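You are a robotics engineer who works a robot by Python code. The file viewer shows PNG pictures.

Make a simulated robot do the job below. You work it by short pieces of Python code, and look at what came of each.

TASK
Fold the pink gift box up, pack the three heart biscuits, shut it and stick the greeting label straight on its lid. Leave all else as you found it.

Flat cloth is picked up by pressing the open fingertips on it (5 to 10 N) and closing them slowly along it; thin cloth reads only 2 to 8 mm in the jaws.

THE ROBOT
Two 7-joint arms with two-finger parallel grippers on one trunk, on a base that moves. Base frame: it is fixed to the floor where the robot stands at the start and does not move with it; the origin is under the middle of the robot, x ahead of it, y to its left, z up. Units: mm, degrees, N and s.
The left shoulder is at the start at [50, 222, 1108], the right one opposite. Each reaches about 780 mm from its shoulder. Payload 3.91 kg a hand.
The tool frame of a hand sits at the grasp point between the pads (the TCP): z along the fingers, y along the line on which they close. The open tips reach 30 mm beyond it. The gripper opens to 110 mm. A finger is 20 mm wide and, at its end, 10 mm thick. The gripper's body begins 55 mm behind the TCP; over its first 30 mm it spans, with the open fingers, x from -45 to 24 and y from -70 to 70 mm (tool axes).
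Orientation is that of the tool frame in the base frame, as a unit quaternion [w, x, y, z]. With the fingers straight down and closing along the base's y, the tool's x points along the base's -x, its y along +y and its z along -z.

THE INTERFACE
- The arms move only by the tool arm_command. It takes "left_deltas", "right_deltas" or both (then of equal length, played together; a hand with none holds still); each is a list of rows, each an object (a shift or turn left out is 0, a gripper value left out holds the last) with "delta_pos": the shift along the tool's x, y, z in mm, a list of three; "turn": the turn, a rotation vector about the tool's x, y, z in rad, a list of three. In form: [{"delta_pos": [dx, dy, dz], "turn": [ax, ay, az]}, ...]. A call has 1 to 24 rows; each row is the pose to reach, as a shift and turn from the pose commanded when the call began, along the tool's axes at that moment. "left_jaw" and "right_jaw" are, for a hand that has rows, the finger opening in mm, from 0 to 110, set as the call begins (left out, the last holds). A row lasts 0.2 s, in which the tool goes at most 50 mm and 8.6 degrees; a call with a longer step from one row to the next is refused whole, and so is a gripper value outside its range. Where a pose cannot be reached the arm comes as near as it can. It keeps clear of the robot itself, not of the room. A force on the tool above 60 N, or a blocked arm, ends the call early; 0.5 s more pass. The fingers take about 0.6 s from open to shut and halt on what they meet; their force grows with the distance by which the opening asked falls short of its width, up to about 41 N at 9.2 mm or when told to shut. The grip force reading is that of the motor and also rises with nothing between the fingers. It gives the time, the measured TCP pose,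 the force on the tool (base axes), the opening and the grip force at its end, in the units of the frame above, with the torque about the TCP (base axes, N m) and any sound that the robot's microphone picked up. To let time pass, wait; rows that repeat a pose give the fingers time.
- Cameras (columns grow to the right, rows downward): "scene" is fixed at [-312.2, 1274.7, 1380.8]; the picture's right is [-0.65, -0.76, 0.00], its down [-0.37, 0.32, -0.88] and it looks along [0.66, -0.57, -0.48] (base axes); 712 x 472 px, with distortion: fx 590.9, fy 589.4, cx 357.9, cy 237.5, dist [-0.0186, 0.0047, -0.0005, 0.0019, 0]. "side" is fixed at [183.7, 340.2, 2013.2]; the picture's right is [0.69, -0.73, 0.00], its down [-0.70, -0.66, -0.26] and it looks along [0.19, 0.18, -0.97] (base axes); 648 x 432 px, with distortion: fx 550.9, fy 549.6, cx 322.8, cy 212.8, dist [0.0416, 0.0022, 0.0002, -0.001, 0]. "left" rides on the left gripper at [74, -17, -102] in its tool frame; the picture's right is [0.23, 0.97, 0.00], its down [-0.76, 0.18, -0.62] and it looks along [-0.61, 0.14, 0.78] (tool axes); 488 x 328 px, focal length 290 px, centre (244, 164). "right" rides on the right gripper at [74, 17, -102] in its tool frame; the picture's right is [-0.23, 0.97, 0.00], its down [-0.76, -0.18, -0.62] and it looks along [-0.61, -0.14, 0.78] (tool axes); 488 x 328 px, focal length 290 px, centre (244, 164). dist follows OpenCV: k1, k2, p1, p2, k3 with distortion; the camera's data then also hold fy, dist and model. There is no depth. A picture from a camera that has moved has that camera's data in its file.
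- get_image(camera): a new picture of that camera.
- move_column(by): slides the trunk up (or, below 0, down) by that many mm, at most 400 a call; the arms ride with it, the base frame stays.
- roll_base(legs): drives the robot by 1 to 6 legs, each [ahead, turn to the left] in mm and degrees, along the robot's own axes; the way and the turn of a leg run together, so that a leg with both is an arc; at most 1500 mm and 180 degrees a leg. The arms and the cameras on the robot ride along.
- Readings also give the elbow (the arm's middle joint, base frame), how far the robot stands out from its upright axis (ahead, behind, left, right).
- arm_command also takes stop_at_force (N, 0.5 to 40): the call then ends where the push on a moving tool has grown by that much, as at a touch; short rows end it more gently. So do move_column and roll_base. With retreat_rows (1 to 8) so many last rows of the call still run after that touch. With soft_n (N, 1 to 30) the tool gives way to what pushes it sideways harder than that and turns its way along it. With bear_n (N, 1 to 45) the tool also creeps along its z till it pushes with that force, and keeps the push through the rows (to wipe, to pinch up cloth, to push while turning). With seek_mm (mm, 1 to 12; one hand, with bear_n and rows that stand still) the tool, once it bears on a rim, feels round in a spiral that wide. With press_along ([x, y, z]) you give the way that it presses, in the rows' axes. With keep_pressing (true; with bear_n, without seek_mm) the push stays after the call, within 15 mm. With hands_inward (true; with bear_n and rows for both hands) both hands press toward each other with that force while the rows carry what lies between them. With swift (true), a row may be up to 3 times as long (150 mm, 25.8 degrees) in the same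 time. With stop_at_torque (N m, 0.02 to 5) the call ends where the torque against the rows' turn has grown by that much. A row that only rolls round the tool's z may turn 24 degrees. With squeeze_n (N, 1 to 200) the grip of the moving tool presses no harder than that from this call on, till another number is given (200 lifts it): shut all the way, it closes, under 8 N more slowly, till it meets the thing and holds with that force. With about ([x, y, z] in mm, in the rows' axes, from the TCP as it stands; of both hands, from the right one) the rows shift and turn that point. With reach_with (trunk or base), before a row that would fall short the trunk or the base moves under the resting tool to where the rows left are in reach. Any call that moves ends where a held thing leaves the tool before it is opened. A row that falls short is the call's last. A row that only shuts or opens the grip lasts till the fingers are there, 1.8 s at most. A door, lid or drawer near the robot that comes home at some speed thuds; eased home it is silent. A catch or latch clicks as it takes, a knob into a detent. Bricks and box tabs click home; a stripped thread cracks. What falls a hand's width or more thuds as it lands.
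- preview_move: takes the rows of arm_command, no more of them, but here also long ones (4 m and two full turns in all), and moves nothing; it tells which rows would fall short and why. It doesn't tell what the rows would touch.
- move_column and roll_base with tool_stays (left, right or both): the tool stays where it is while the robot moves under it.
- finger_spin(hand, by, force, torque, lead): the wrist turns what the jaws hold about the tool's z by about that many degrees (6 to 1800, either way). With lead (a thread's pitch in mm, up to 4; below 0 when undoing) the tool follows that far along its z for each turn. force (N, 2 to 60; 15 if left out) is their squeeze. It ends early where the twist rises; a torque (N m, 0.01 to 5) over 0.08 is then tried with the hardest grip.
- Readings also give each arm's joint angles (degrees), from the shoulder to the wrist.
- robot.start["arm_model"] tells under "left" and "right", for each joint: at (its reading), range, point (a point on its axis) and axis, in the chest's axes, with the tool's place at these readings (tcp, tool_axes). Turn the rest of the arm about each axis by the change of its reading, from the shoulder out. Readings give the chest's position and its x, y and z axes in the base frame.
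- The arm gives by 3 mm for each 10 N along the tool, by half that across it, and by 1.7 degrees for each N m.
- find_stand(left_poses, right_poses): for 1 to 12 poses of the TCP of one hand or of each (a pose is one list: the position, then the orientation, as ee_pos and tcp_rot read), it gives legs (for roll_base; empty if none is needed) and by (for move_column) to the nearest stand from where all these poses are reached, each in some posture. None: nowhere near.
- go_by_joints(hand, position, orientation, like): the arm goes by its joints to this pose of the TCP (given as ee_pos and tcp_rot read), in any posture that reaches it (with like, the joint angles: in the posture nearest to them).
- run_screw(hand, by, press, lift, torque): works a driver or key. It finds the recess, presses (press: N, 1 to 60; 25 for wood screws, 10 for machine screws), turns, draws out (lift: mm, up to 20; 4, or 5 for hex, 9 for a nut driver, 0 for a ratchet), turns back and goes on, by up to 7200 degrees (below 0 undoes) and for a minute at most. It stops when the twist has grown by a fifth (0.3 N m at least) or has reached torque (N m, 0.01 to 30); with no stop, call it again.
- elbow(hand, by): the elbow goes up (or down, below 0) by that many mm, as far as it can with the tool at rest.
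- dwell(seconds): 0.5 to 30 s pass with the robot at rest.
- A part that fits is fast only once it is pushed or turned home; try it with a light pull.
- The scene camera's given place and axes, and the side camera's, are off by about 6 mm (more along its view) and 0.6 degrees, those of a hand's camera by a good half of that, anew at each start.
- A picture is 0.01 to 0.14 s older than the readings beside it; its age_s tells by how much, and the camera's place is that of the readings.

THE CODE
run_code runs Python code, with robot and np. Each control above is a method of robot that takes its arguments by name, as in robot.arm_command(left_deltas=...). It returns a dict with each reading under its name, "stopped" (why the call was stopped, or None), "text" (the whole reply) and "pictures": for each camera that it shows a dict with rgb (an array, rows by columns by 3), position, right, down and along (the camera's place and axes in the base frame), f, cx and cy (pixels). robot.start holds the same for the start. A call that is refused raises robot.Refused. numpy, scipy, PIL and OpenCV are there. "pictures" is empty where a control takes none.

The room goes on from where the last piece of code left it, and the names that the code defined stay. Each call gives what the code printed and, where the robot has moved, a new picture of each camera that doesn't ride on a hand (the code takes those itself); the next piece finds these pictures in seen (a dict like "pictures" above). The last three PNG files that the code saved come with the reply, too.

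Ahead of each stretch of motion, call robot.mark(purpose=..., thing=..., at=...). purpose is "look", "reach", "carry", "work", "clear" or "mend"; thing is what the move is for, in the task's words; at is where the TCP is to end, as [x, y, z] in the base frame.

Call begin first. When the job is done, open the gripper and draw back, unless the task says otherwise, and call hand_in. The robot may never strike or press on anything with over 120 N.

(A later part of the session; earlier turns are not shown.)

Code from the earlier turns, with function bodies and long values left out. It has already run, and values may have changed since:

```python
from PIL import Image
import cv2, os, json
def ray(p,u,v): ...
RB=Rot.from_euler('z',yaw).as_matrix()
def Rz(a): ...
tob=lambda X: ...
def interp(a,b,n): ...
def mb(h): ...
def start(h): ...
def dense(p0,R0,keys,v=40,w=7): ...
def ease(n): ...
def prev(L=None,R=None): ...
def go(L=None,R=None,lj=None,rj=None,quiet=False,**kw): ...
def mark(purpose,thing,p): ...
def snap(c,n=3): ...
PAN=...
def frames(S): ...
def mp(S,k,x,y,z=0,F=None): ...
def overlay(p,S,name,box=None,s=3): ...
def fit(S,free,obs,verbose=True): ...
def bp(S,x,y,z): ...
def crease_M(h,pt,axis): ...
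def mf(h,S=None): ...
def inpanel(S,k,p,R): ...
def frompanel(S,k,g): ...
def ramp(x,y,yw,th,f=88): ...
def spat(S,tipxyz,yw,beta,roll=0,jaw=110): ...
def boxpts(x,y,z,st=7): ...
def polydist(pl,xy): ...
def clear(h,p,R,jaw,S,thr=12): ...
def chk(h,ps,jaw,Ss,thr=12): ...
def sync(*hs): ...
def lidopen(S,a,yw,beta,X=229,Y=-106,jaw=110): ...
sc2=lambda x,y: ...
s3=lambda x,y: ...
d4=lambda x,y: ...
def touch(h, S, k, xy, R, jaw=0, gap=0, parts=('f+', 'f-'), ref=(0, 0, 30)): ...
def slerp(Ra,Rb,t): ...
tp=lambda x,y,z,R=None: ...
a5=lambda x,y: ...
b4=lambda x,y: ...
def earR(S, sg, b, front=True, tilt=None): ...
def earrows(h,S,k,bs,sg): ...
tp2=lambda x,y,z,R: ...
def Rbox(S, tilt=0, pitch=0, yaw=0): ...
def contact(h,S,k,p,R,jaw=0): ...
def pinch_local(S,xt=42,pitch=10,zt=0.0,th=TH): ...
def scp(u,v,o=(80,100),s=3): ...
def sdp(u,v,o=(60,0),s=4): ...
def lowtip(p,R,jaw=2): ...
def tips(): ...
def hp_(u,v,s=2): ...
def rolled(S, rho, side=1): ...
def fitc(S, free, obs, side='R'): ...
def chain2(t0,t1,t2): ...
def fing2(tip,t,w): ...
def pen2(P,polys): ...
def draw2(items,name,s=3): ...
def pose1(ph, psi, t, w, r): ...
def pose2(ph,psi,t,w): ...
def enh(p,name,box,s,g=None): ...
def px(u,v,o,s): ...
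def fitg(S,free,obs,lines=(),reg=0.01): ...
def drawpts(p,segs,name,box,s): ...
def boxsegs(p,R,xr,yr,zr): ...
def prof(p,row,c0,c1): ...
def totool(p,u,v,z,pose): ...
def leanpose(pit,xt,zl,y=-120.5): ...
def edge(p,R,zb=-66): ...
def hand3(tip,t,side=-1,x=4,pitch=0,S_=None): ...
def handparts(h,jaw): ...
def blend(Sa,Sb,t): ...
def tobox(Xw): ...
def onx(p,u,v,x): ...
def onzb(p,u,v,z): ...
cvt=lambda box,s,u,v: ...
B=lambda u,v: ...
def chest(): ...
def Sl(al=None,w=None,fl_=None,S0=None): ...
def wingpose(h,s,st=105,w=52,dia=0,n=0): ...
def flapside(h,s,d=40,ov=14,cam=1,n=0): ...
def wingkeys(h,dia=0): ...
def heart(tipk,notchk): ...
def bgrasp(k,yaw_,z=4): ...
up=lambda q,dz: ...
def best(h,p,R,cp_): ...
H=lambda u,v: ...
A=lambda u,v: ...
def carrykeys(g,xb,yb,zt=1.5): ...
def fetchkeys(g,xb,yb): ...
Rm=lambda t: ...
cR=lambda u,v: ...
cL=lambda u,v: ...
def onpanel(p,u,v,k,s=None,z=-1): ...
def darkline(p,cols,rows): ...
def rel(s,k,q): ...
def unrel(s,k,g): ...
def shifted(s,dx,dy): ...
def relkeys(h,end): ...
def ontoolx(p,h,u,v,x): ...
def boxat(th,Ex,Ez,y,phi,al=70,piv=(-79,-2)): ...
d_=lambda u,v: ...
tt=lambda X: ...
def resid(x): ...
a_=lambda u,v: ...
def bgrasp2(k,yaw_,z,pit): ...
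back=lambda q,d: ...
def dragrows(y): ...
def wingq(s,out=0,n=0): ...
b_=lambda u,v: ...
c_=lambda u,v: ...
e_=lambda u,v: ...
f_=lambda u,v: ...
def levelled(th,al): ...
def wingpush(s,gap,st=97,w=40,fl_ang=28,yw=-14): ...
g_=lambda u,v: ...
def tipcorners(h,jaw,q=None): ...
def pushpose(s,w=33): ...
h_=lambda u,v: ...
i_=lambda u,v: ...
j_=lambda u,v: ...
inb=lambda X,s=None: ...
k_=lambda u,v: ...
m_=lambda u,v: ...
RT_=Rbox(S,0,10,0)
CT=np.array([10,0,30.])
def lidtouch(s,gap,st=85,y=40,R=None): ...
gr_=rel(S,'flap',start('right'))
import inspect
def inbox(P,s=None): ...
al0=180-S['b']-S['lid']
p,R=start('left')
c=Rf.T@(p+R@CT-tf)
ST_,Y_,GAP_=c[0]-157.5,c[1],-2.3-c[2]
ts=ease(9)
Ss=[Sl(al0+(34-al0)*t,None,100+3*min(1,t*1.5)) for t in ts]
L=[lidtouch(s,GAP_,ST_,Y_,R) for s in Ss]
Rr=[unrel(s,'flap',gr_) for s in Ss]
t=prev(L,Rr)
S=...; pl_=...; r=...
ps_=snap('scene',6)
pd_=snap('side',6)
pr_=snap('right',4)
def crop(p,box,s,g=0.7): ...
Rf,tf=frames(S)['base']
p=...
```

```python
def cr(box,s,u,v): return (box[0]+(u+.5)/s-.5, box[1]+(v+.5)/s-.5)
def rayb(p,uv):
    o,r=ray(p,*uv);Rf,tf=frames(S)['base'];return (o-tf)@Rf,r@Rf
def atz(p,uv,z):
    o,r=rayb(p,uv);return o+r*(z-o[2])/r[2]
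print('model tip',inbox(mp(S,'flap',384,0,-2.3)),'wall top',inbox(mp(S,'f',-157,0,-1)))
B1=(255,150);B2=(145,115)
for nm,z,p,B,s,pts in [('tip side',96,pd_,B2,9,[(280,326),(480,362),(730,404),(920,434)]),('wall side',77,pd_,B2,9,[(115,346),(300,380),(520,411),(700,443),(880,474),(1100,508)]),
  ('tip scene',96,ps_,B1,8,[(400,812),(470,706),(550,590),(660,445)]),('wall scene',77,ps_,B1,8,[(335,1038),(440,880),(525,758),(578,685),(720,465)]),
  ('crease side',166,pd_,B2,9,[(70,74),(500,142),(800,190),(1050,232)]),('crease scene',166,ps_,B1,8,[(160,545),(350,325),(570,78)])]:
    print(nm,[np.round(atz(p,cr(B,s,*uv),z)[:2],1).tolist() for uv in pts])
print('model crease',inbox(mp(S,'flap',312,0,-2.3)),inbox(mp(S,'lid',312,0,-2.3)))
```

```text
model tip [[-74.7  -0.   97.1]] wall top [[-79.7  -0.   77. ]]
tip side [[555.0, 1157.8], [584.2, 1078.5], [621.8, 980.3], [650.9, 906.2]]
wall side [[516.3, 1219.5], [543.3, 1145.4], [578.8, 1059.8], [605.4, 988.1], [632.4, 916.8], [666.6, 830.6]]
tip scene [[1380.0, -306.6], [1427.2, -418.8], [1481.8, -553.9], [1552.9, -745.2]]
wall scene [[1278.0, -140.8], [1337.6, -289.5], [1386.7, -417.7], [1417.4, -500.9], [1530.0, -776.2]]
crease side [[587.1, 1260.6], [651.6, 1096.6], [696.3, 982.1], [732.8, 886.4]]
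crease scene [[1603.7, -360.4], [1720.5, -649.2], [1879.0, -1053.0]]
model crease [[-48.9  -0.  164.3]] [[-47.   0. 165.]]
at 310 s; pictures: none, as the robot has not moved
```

```python
def rayb(p,uv):
    o,r=ray(p,*uv);Rf,tf=frames(S)['base'];return (tob(o)-tf)@Rf,(RB.T@r)@Rf
for nm,z,p,B,s,pts in [('tip side',97,pd_,B2,9,[(280,326),(480,362),(730,404),(920,434)]),('wall side',77,pd_,B2,9,[(115,346),(300,380),(520,411),(700,443),(880,474),(1100,508)]),
  ('tip scene',97,ps_,B1,8,[(400,812),(470,706),(550,590),(660,445)]),('wall scene',77,ps_,B1,8,[(335,1038),(440,880),(525,758),(578,685),(720,465)]),
  ('crease side',165,pd_,B2,9,[(70,74),(500,142),(800,190),(1050,232)]),('crease scene',165,ps_,B1,8,[(160,545),(350,325),(570,78)])]:
    print(nm,[np.round(atz(p,cr(B,s,*uv),z)[:2],1).tolist() for uv in pts])
```

```text
tip side [[-78.1, 72.1], [-77.7, 25.2], [-76.5, -33.2], [-75.1, -77.4]]
wall side [[-83.6, 115.2], [-83.4, 71.1], [-80.8, 19.2], [-80.4, -23.6], [-79.7, -66.3], [-77.9, -118.2]]
tip scene [[-78.5, 72.4], [-76.3, 32.0], [-74.4, -16.2], [-73.6, -83.9]]
wall scene [[-83.1, 116.1], [-81.1, 61.3], [-80.0, 14.4], [-79.8, -16.0], [-75.3, -117.6]]
crease side [[-53.5, 107.7], [-50.6, 12.7], [-48.7, -53.5], [-47.6, -108.8]]
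crease scene [[-53.8, 110.3], [-50.1, 18.7], [-46.3, -109.0]]
at 310 s; pictures: none, as the robot has not moved
```

```python
ts=ease(6)
Ss=[Sl(34+(25.5-34)*t,None,103+1*min(1,t*2)) for t in ts]
L=[lidtouch(s,GAP_+0.5*t,ST_,Y_,R) for s,t in zip(Ss,ts)];Rr=[unrel(s,'flap',gr_) for s in Ss]
t=prev(L,Rr)
if 'every row is in reach' in t:
    mark('work','lid of the gift box',Rr[-1][0])
    r=go(L,Rr,stop_at_force=7)
    if not r['stopped']: S=Ss[-1]
    ps_=snap('scene',5);pr_=snap('right');pd_=snap('side',5)
    Image.fromarray(crop(ps_,(255,150,400,300),8)).save('a.png')
    Image.fromarray(crop(pd_,(145,115,295,190),9)).save('b.png')
    Image.fromarray(crop(pr_,(100,0,320,170),6,0.8)).save('c.png')
```

```text
PREVIEW 6 6 every row is in reach
  > left joints allow a turn about the tool's z of: [220.0, -110.0]
  > right joints allow a turn about the tool's z of: [270.0, -80.0]
t=311.2 left: tcp [ 87.2  55.5 146.2] z [0.17, 0.03, -0.98] x [-0.96, -0.22, -0.17] F [3.1 0.4 3.3] T [-0.01, -0.06, 0.05] jaw 23.8 0.0 q [91, 2, -103, 54, 91, -74, 55]
t=311.2 right: tcp [  51.5 -120.2   98.3] z [-0.23, 0.97, -0.0] x [-0.18, -0.04, -0.98] F [-2.4 -0.3  0.3] T [-0.09, 0.37, 0.26] jaw 1.8 40.9 q [38, 22, -22, 45, 120, -94, -91]
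at 311 s; pictures: scene, side, a.png, b.png, c.png
```

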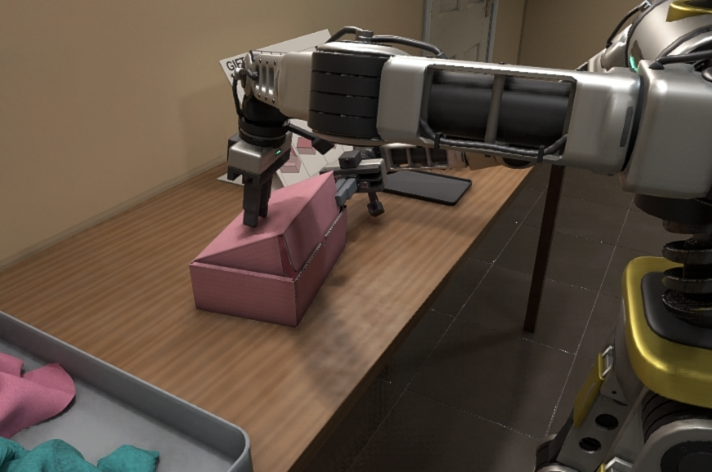

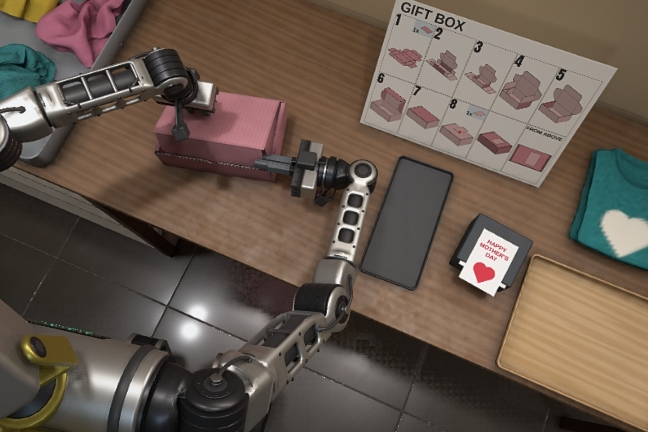

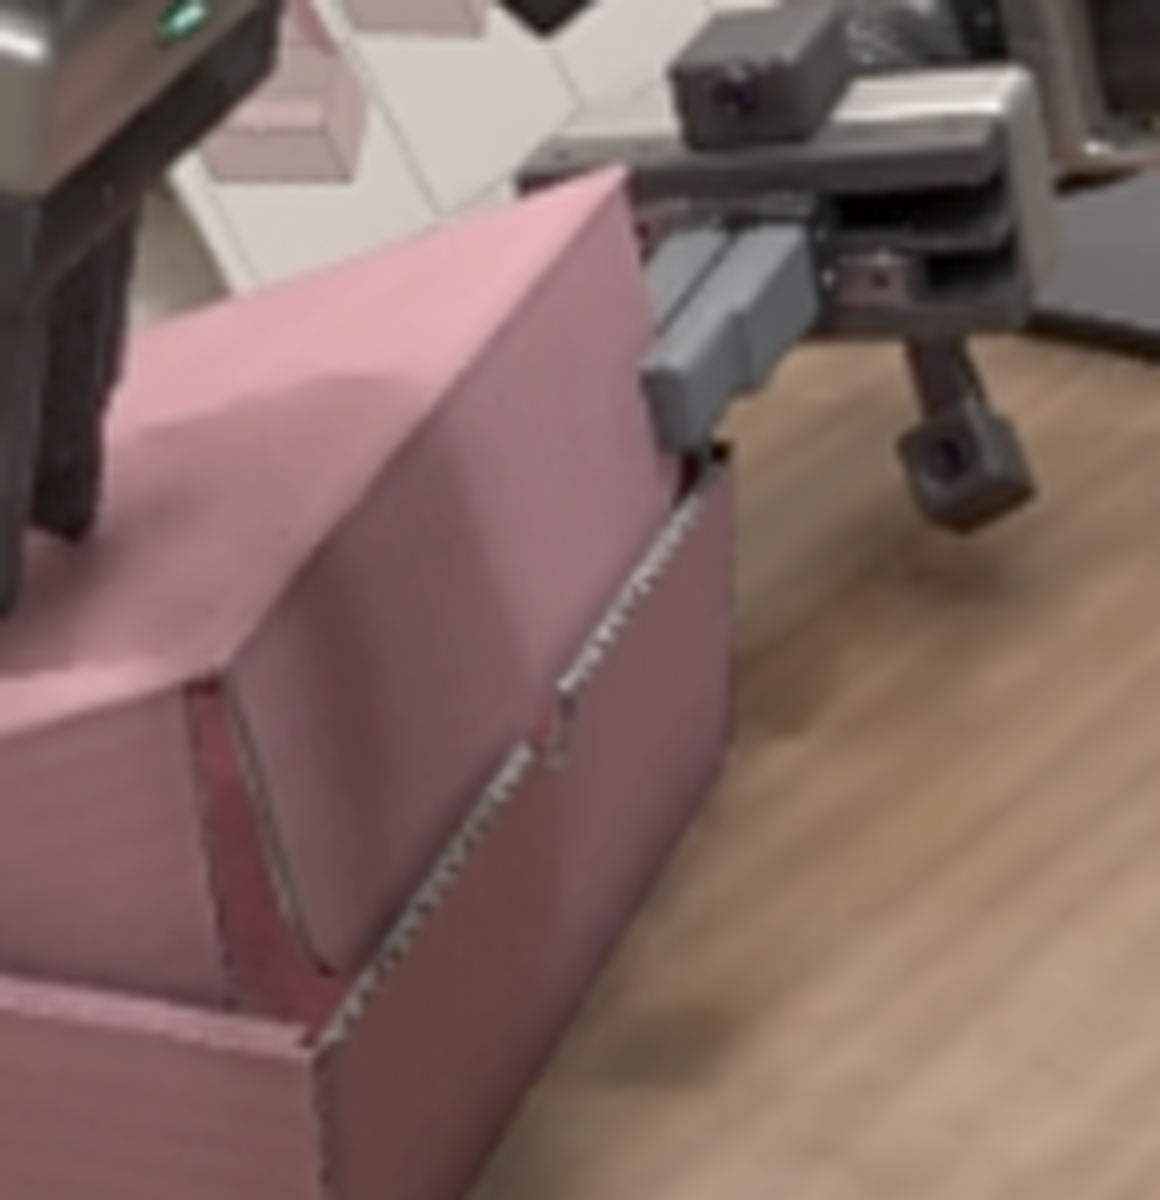

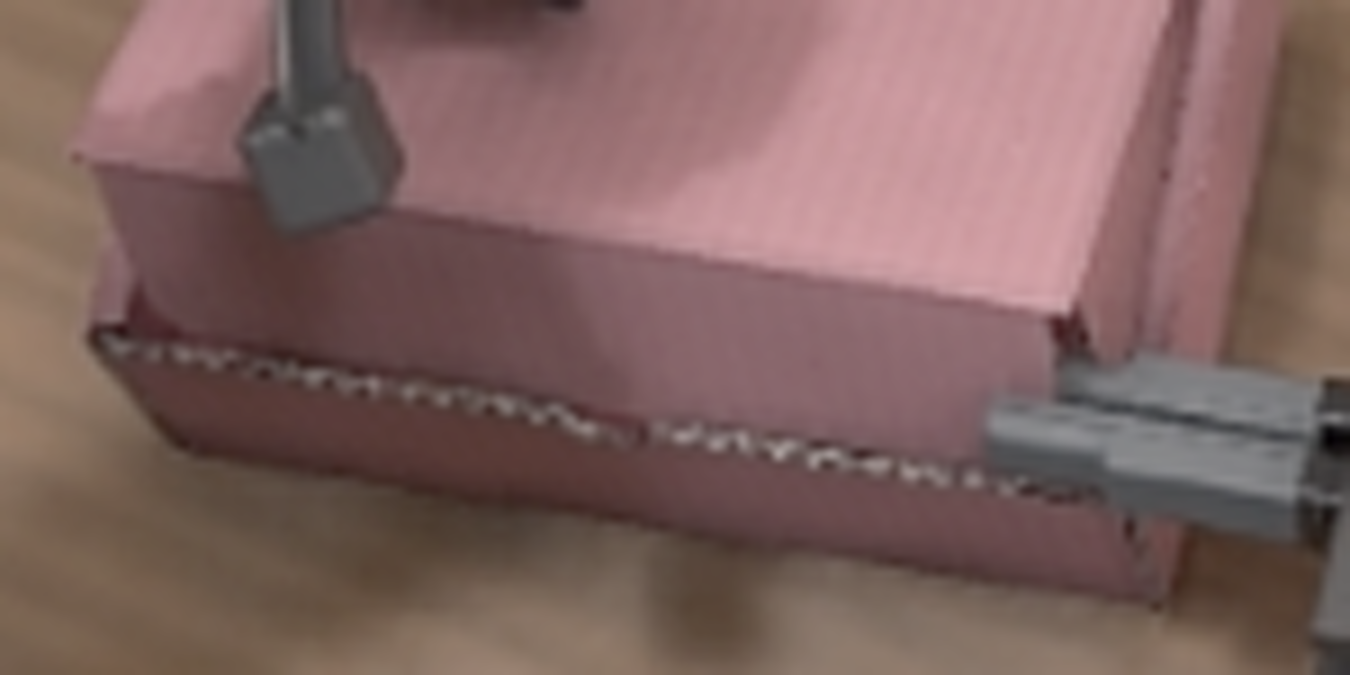

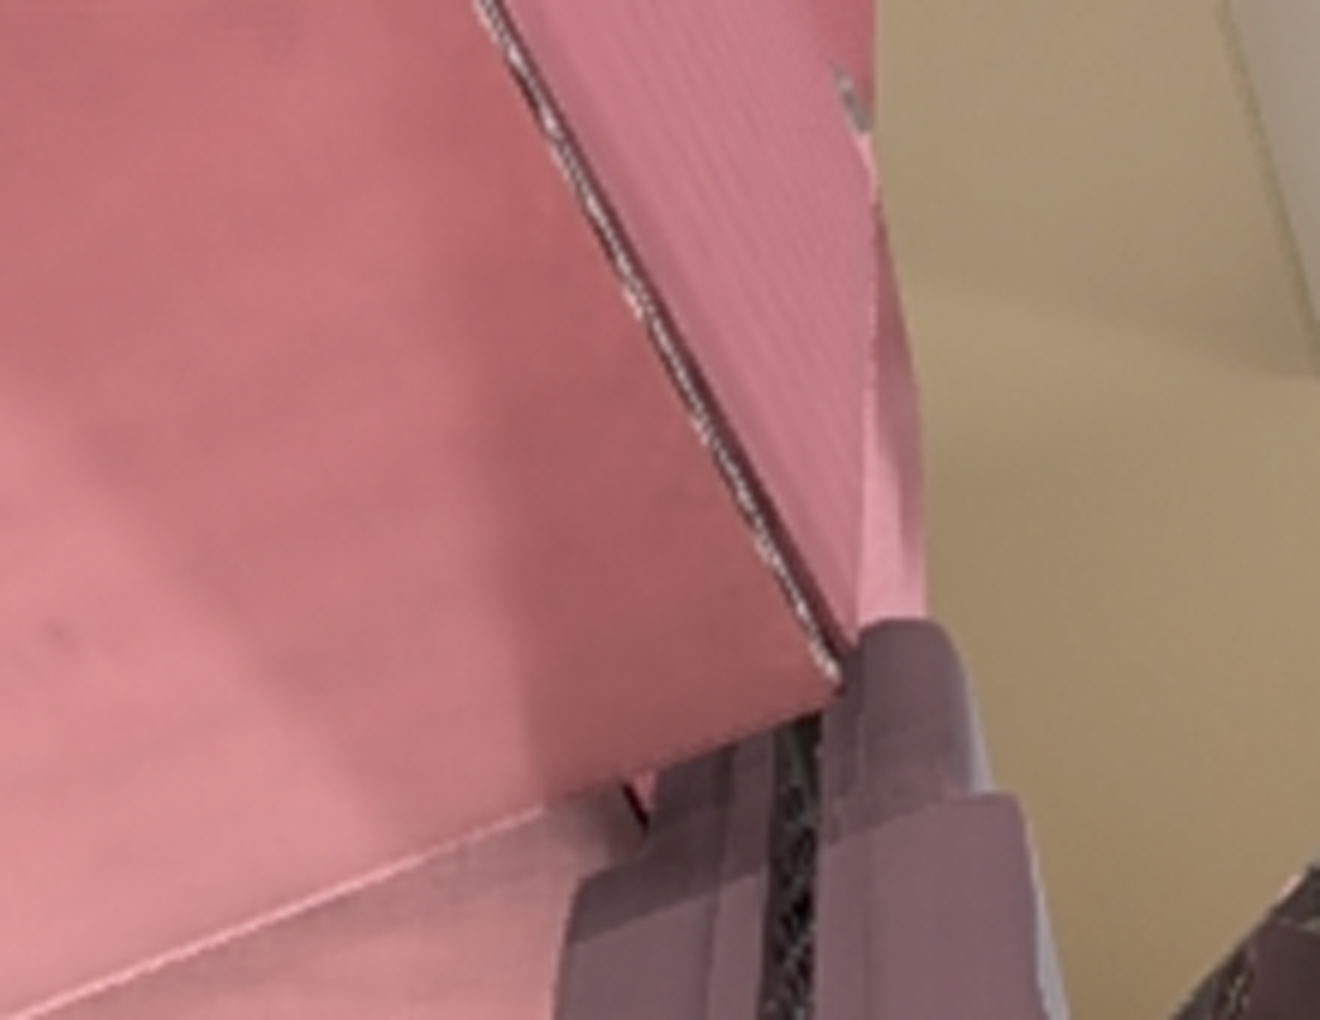

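```python
B1=(255,150)
def aty(p,uv,y):
    o,r=rayb(p,uv);return o+r*(y-o[1])/r[1]
p,Rm=mb('right');print('tcp',inbox(p),'cam',inbox(p+Rm@np.array([74,17,-102])),'cube corner',inbox(p+Rm@np.array([101,20,-114])))
print('lens',aty(ps_,cr(B1,8,945,457),-224),'low corner',aty(ps_,cr(B1,8,962,532),-232),aty(ps_,cr(B1,8,962,532),-240))
print('crease L',aty(ps_,cr(B1,8,222,665),110),'crease R',aty(ps_,cr(B1,8,625,168),-111),'model',inbox(mp(S,'flap',312,0,-2.3)))
print('wall L',aty(ps_,cr(B1,8,322,1046),121),'wall R',aty(ps_,cr(B1,8,724,460),-121))
print('tip corner',aty(ps_,cr(B1,8,335,975),97))
for nm,z,p,B,s,pts in [('wall side',77,pd_,B2,9,[(115,346),(300,380),(520,411),(700,441),(880,472)]),('crease side',144,pd_,B2,9,[(95,163),(500,222),(800,272),(1050,315)])]:
    print(nm,[np.round(atz(p,cr(B,s,*uv),z)[:2],1).tolist() for uv in pts])
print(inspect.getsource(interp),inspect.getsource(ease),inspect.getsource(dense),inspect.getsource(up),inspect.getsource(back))
```

```text
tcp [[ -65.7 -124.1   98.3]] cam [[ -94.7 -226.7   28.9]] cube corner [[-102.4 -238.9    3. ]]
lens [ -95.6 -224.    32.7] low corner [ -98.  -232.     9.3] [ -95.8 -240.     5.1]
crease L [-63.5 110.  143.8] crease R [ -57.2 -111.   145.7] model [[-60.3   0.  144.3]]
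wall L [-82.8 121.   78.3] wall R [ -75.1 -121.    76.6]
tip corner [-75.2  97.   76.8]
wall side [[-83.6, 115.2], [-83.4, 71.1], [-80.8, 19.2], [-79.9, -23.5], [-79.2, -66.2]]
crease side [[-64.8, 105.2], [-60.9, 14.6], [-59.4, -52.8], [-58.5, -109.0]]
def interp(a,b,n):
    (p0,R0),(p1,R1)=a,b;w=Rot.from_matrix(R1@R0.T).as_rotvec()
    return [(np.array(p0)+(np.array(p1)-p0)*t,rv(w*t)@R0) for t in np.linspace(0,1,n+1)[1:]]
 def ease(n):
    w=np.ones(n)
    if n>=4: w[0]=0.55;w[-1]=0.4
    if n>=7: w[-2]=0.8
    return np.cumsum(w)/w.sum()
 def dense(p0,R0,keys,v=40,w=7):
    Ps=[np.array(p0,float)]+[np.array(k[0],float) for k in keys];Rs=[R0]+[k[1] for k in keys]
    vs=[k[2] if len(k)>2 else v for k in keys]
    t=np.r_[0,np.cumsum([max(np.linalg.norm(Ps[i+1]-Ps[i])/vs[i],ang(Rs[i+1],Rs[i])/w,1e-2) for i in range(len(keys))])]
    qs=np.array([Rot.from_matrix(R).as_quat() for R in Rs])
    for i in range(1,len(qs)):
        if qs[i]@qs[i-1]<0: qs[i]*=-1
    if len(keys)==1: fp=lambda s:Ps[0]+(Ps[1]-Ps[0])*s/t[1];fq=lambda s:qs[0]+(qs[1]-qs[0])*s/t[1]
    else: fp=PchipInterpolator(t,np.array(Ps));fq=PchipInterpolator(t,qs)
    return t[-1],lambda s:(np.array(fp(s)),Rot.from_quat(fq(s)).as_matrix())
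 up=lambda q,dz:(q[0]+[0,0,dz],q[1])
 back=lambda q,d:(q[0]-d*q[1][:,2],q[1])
at 311 s; pictures: none, as the robot has not moved
```

```python
Ss=[Sl(al,None,104) for al in (25.0,24.6)]
L=[lidtouch(s,GAP_+0.5-e,ST_,Y_,R) for s,e in zip(Ss,(0.7,1.3))];Rr=[unrel(s,'flap',gr_) for s in Ss]
mark('work','lid of the gift box',Rr[-1][0])
r=go(L,Rr,stop_at_force=8)
if not r['stopped']:
    S=Ss[-1];p,Rm=start('right');ex=Rz(S['yaw'])@np.array([1.,0,0]);ey=Rz(S['yaw']+1.5)@np.array([0,1.,0])
    Rr=[(p-1.5*ex,Rm),(p-2*ex,Rm),(p-2*ex-6*ey,Rm),(p-2*ex-16*ey+[0,0,1],Rm),(p-2*ex-28*ey+[0,0,3],Rm),(p-2*ex-40*ey+[0,0,8],Rm)]
    print(np.round(R,2))
    mark('clear','front flap of the gift box lid',Rr[-1][0])
    r=go(None,Rr,rj=6,stop_at_force=8)
ps_=snap('scene',4);pr_=snap('right');pd_=snap('side',4)
Image.fromarray(crop(ps_,(180,130,400,340),5)).save('a.png')
Image.fromarray(crop(pd_,(145,85,315,190),8)).save('b.png')
Image.fromarray(crop(pr_,(0,0,488,328),2,0.8)).save('c.png')
```

```text
> left joints allow a turn about the tool's z of: [220.0, -110.0]
  > right joints allow a turn about the tool's z of: [270.0, -80.0]
t=312.1 left: tcp [ 87.8  54.8 144.4] z [0.17, 0.03, -0.98] x [-0.96, -0.22, -0.17] F [2.6 0.1 4.7] T [-0.0, -0.06, 0.0] jaw 23.9 0.0 q [91, 2, -103, 54, 90, -74, 55]
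t=312.1 right: tcp [  49.3 -120.5   95.7] z [-0.23, 0.97, -0.0] x [-0.16, -0.04, -0.99] F [-1.8  0.8  1.2] T [-0.2, 0.35, 0.25] jaw 1.8 41.1 q [38, 22, -22, 44, 120, -94, -92]
[[-1.  -0.2  0.2]
 [-0.2  1.   0. ]
 [-0.2 -0.  -1. ]]
  > right joints allow a turn about the tool's z of: [270.0, -80.0]
t=314.5 left: tcp [ 88.   54.2 143. ] z [0.17, 0.03, -0.99] x [-0.96, -0.22, -0.17] F [ 1.  -1.9  3.4] T [-0.1, -0.03, 0.02] jaw 24.2 1.0 q [91, 2, -103, 54, 91, -74, 55]
t=314.5 right: tcp [  58.2 -158.8  104.2] z [-0.22, 0.98, -0.0] x [-0.16, -0.04, -0.99] F [-0.9  1.3 -0.8] T [0.02, 0.13, 0.09] jaw 7.2 6.4 q [40, 25, -20, 41, 121, -99, -93]
at 315 s; pictures: scene, side, a.png, b.png, c.png
```

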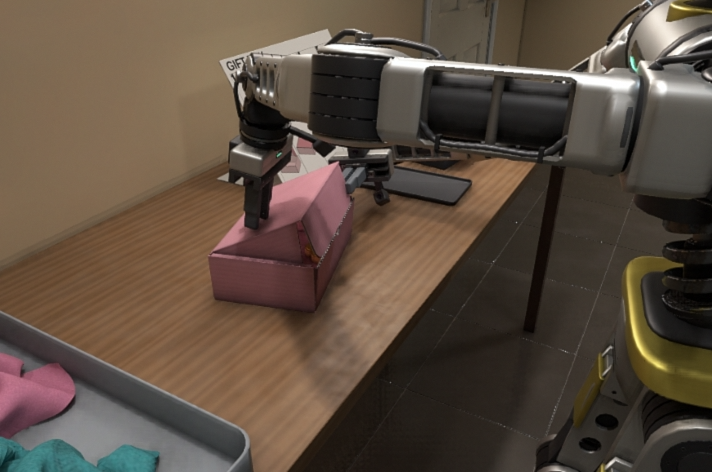

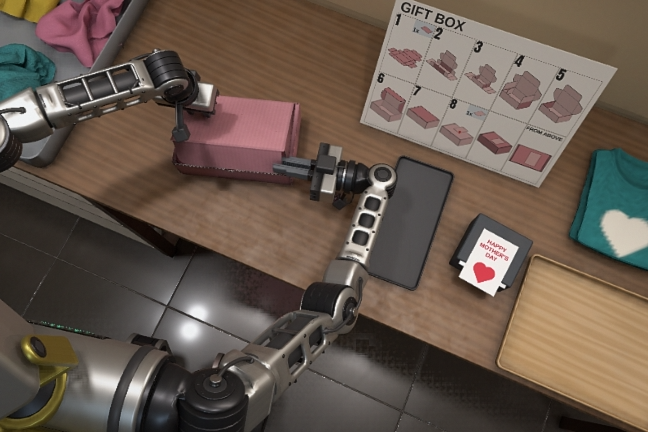

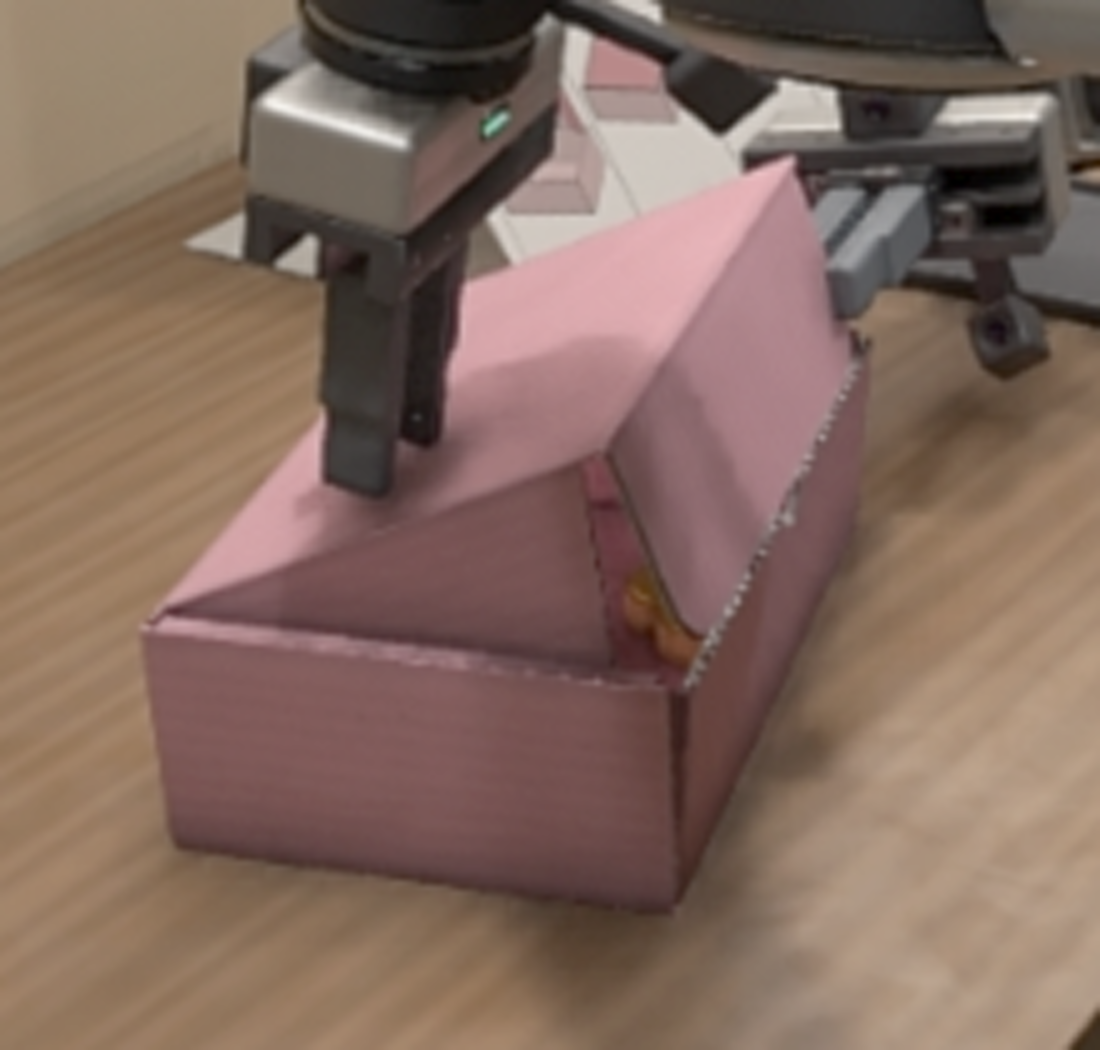

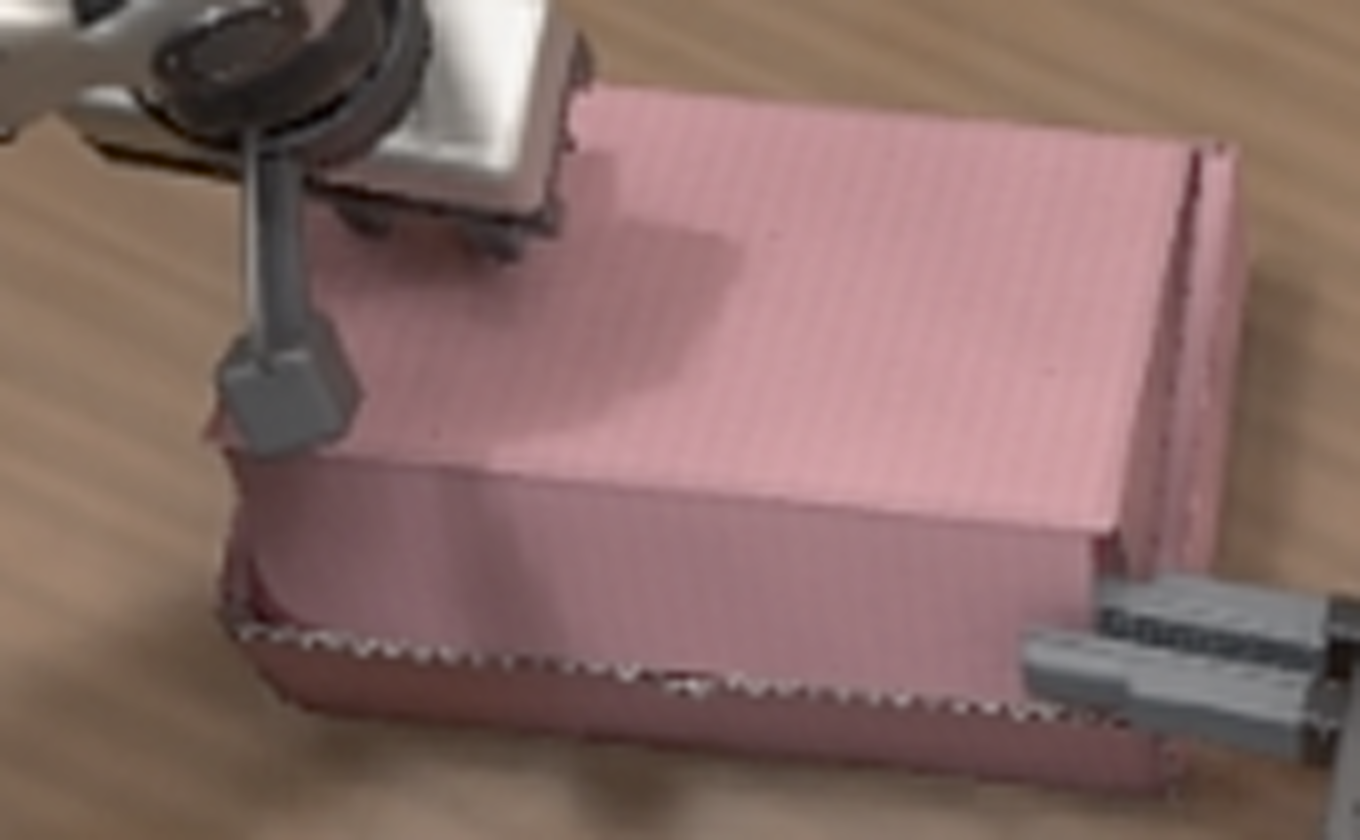

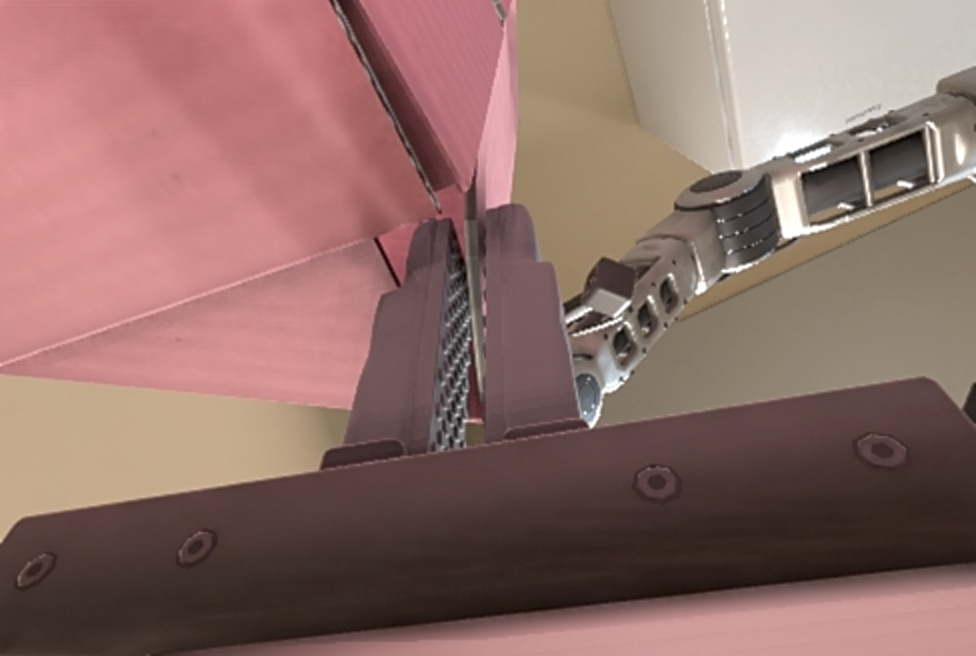

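```python
for k in('oL','oR','sL','base','eFL'): print(k,PAN[k])
B1=(180,130);B2=(145,85)
o=[(ps_,'oL',(PAN['oL'][3][0][0],PAN['oL'][3][0][1]),None)]
xs=[q[0] for q in PAN['oL'][3]];ys=[q[1] for q in PAN['oL'][3]];x0,x1,y0,y1=min(xs),max(xs),min(ys),max(ys)
obs=[(ps_,'oL',(x1,y0,-2),cr(B1,5,172,845)),(ps_,'oL',(x0,y0,-2),cr(B1,5,677,912)),(ps_,'oL',(x1,y1,-2),cr(B1,5,143,630)),(ps_,'oL',(x0,y1,-2),cr(B1,5,672,692)),
 (ps_,'f',(-157,121,-1),cr(B1,5,690,688)),(ps_,'f',(-157,-121,-1),cr(B1,5,868,345)),(ps_,'flap',(312,108,-2),cr(B1,5,610,450)),(ps_,'lid',(312,-112,-2),cr(B1,5,793,158)),
 (ps_,'wL',(305,112,-2),cr(B1,5,583,460)),
 (pd_,'lid',(312,112,-2),cr(B2,8,205,437)),(pd_,'lid',(312,-112,-2),cr(B2,8,1113,530)),(pd_,'lid',(157.5,-112,-2),cr(B2,8,1190,148)),(pd_,'oR',(x1,-y1,-2),cr(B2,8,1235,148)),
 (pd_,'f',(-157,121,-1),cr(B2,8,232,630)),(pd_,'f',(-79,121,-2),cr(B2,8,300,708)),(pd_,'f',(-79,-121,-2),cr(B2,8,1172,797))]
lines=[(ps_,'flap',(312,108,-1),(366,108,-1),cr(B1,5,672,610))]
S1=fitg(S,['x','y','yaw','f','b','lid','flap'],obs,lines)
S2=fitg(S,['x','y','z','pitch','roll','yaw','f','b','lid','flap'],obs,lines)
for s in(S1,S2): print('alpha',180-s['b']-s['lid'],'tip',inbox(mp(s,'flap',384,0,-2.3),s),'wall top',inbox(mp(s,'f',-157,0,0),s))
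Image.fromarray(overlay(ps_,S2,None,(180,130,400,340),5)).save('a.png')
Image.fromarray(overlay(pr_,S2,None,None,2)).save('b.png')
pl_=snap('left');Image.fromarray(overlay(pl_,S2,None,None,2)).save('c.png')
```

```text
oL ('base', (0, 122), (1, 0), [(-80.3, 122), (80.3, 122), (80.3, 202), (-80.3, 202)])
oR ('base', (0, -122), (-1, 0), [(-80.3, -122), (80.3, -122), (80.3, -202), (-80.3, -202)])
sL ('oL', (0, 202), (1, 0), [(-76.5, 202), (76.5, 202), (76.5, 208), (-76.5, 208)])
base (None, None, None, [(-79, 122), (79, 122), (79, -122), (-79, -122)])
eFL ('f', (0, 120), (1, 0), [(-82, 120), (-82, 191), (-86, 195), (-139, 195), (-151, 172), (-155, 120)])
{'x': 93.2, 'y': -19.9, 'yaw': 17.7, 'f': 85.3, 'b': 90.5, 'lid': 63.6, 'flap': 97.7} res [0.5 0.2 1.6 1.7 0.3 1.5 0.9 0.2 0.5 0.4 0.6 0.4 1.1 0.7 0.5 0.7] [-0.]
{'x': 93.9, 'y': -20.0, 'z': -1.6, 'pitch': -0.2, 'roll': 0.1, 'yaw': 17.8, 'f': 85.5, 'b': 90.7, 'lid': 62.8, 'flap': 98.0} res [0.5 0.7 1.2 1.  0.9 0.5 1.  0.4 0.4 0.8 0.3 0.2 0.8 0.1 0.8 0.4] [-0.]
alpha 25.89998609479813 tip [[-84.4   0.   77. ]] wall top [[-84.4  -0.   76.8]]
alpha 26.49168281901779 tip [[-84.3  -0.   78.5]] wall top [[-84.2   0.   76.8]]
at 315 s; pictures: a.png, b.png, c.png
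```

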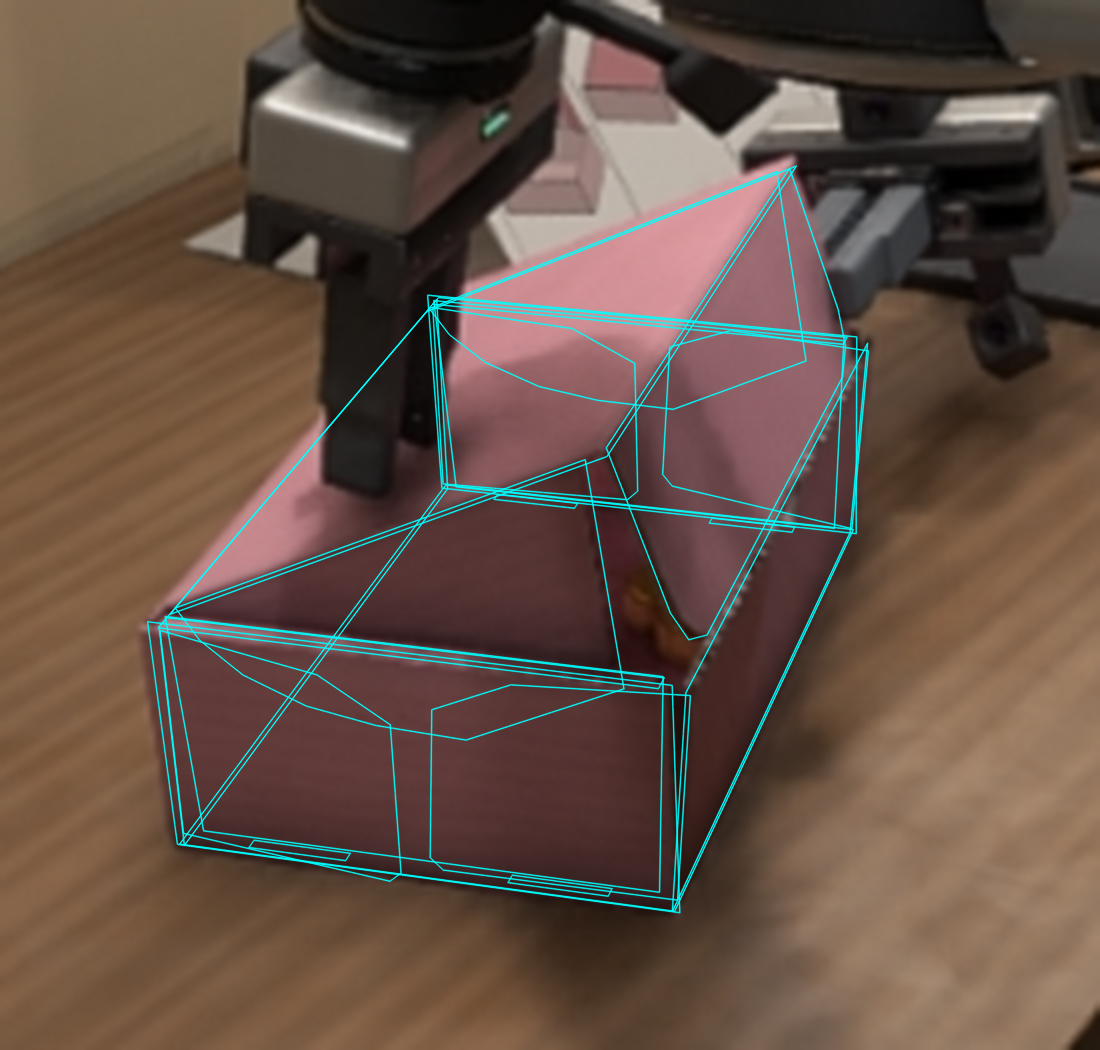

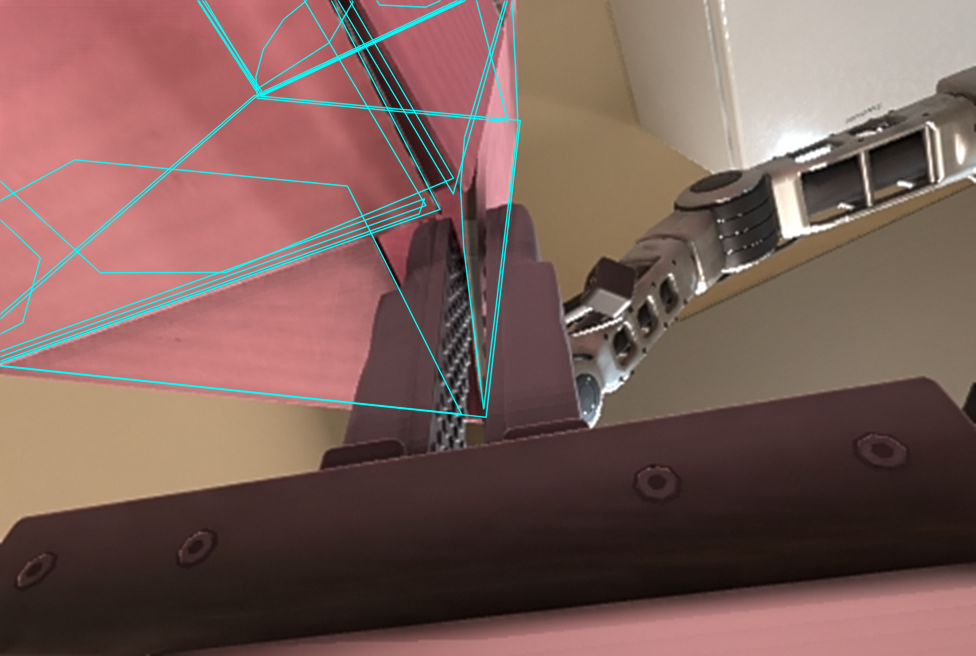

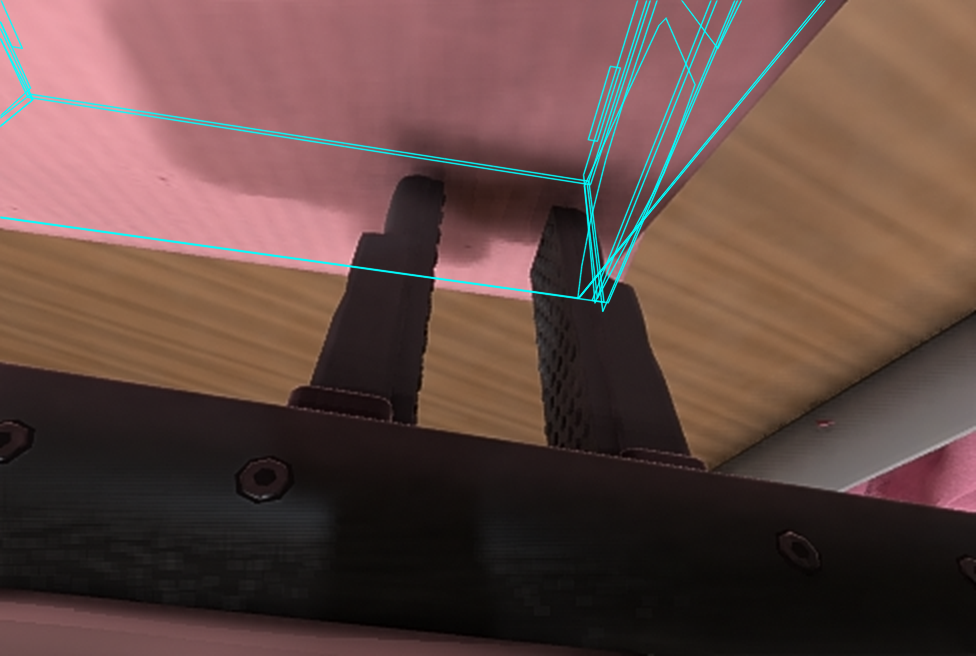

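```python
Sold=dict(S)
p,Rm=mb('left');c=inbox(p+Rm@CT,S1)[0];print('left edge',c,'cmd',inbox(start('left')[0]+start('left')[1]@CT,S1))
for al in (24,24.5,25,25.5,26):
    s=Sl(al,None,None,S1);Rf,tf=frames(s)['lid'];print(al,[np.round(Rf.T@(p+Rm@(CT+[0,y,0])-tf),1) for y in(-17,17)])
print('before:',CT)
S=Sl(25.2,None,97.5,S1)
def flapfor(s,xt):
    from scipy.optimize import brentq
    return brentq(lambda ph:inbox(mp(Sl(None,None,ph,s),'flap',384,0,-2.3),s)[0][0]-xt,70,130)
p,Rm=mb('right');g=rel(S,'flap',(p,Rm));print('right in flap',g[0],np.round(g[1],2))
Rf,tf=frames(S)['lid']
print('inner finger corners in lid frame',[np.round(Rf.T@(p+Rm@np.array([x,y,z])-tf),1).tolist() for x in(-10,10) for y,z in((-3.6,30),(-13.6,30),(-13.6,10),(13.6,10))])
print(clear('right',p,Rm,7.2,S,8))
for al in(25.2,23,21.5,20): 
    s=Sl(al);s['flap']=flapfor(s,-84.3);print(al,s['flap'],inbox(mp(s,'flap',384,0,-2.3),s),inbox(unrel(s,'flap',g)[0],s))
```

```text
left edge [ 12.9  72.3 111.7] cmd [[ 11.1  74.7 112. ]]
24 [array([232.6,  55.4,  -5.1]), array([230. ,  89.3,  -6. ])]
24.5 [array([232.6,  55.4,  -4.5]), array([230. ,  89.3,  -5.4])]
25 [array([232.6,  55.4,  -3.8]), array([230. ,  89.3,  -4.8])]
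25.5 [array([232.6,  55.4,  -3.2]), array([230.1,  89.3,  -4.1])]
26 [array([232.7,  55.4,  -2.5]), array([230.1,  89.3,  -3.5])]
before: [10.  0. 30.]
right in flap [ 353.6 -121.7   -2.7] [[ 1.   0.1 -0. ]
 [ 0.   0.1  1. ]
 [ 0.1 -1.   0.1]]
inner finger corners in lid frame [[305.1, -92.2, 28.8], [295.5, -93.1, 26.1], [297.1, -113.0, 26.8], [323.2, -110.7, 34.2], [299.7, -92.0, 48.1], [290.1, -92.9, 45.4], [291.7, -112.8, 46.0], [317.7, -110.5, 53.4]]
[('f+', 'flap', 0), ('f-', 'flap', 1), ('f-', 'wR', 1), ('cam', 'table', 2)]
25.2 97.70839782796162 [[-84.3  -0.   75. ]] [[ -75.5 -121.7  104.1]]
23 97.52942902840348 [[-84.3   0.   68.8]] [[ -76.5 -121.7   98.2]]
21.5 97.29629190906492 [[-84.3  -0.   64.6]] [[ -77.2 -121.7   94.2]]
20 96.9747758537341 [[-84.3  -0.   60.5]] [[ -77.8 -121.7   90.2]]
at 315 s; pictures: none, as the robot has not moved
```

```python
ps_=snap('scene',8);pr_=snap('right',6);pd_=snap('side',8)
Image.fromarray(crop(ps_,(295,185,365,280),12)).save('a.png')
Image.fromarray(crop(pr_,(190,0,290,130),9,0.8)).save('b.png')
Image.fromarray(crop(pd_,(168,145,298,185),11)).save('c.png')
```

```text
at 315 s; pictures: a.png, b.png, c.png
```

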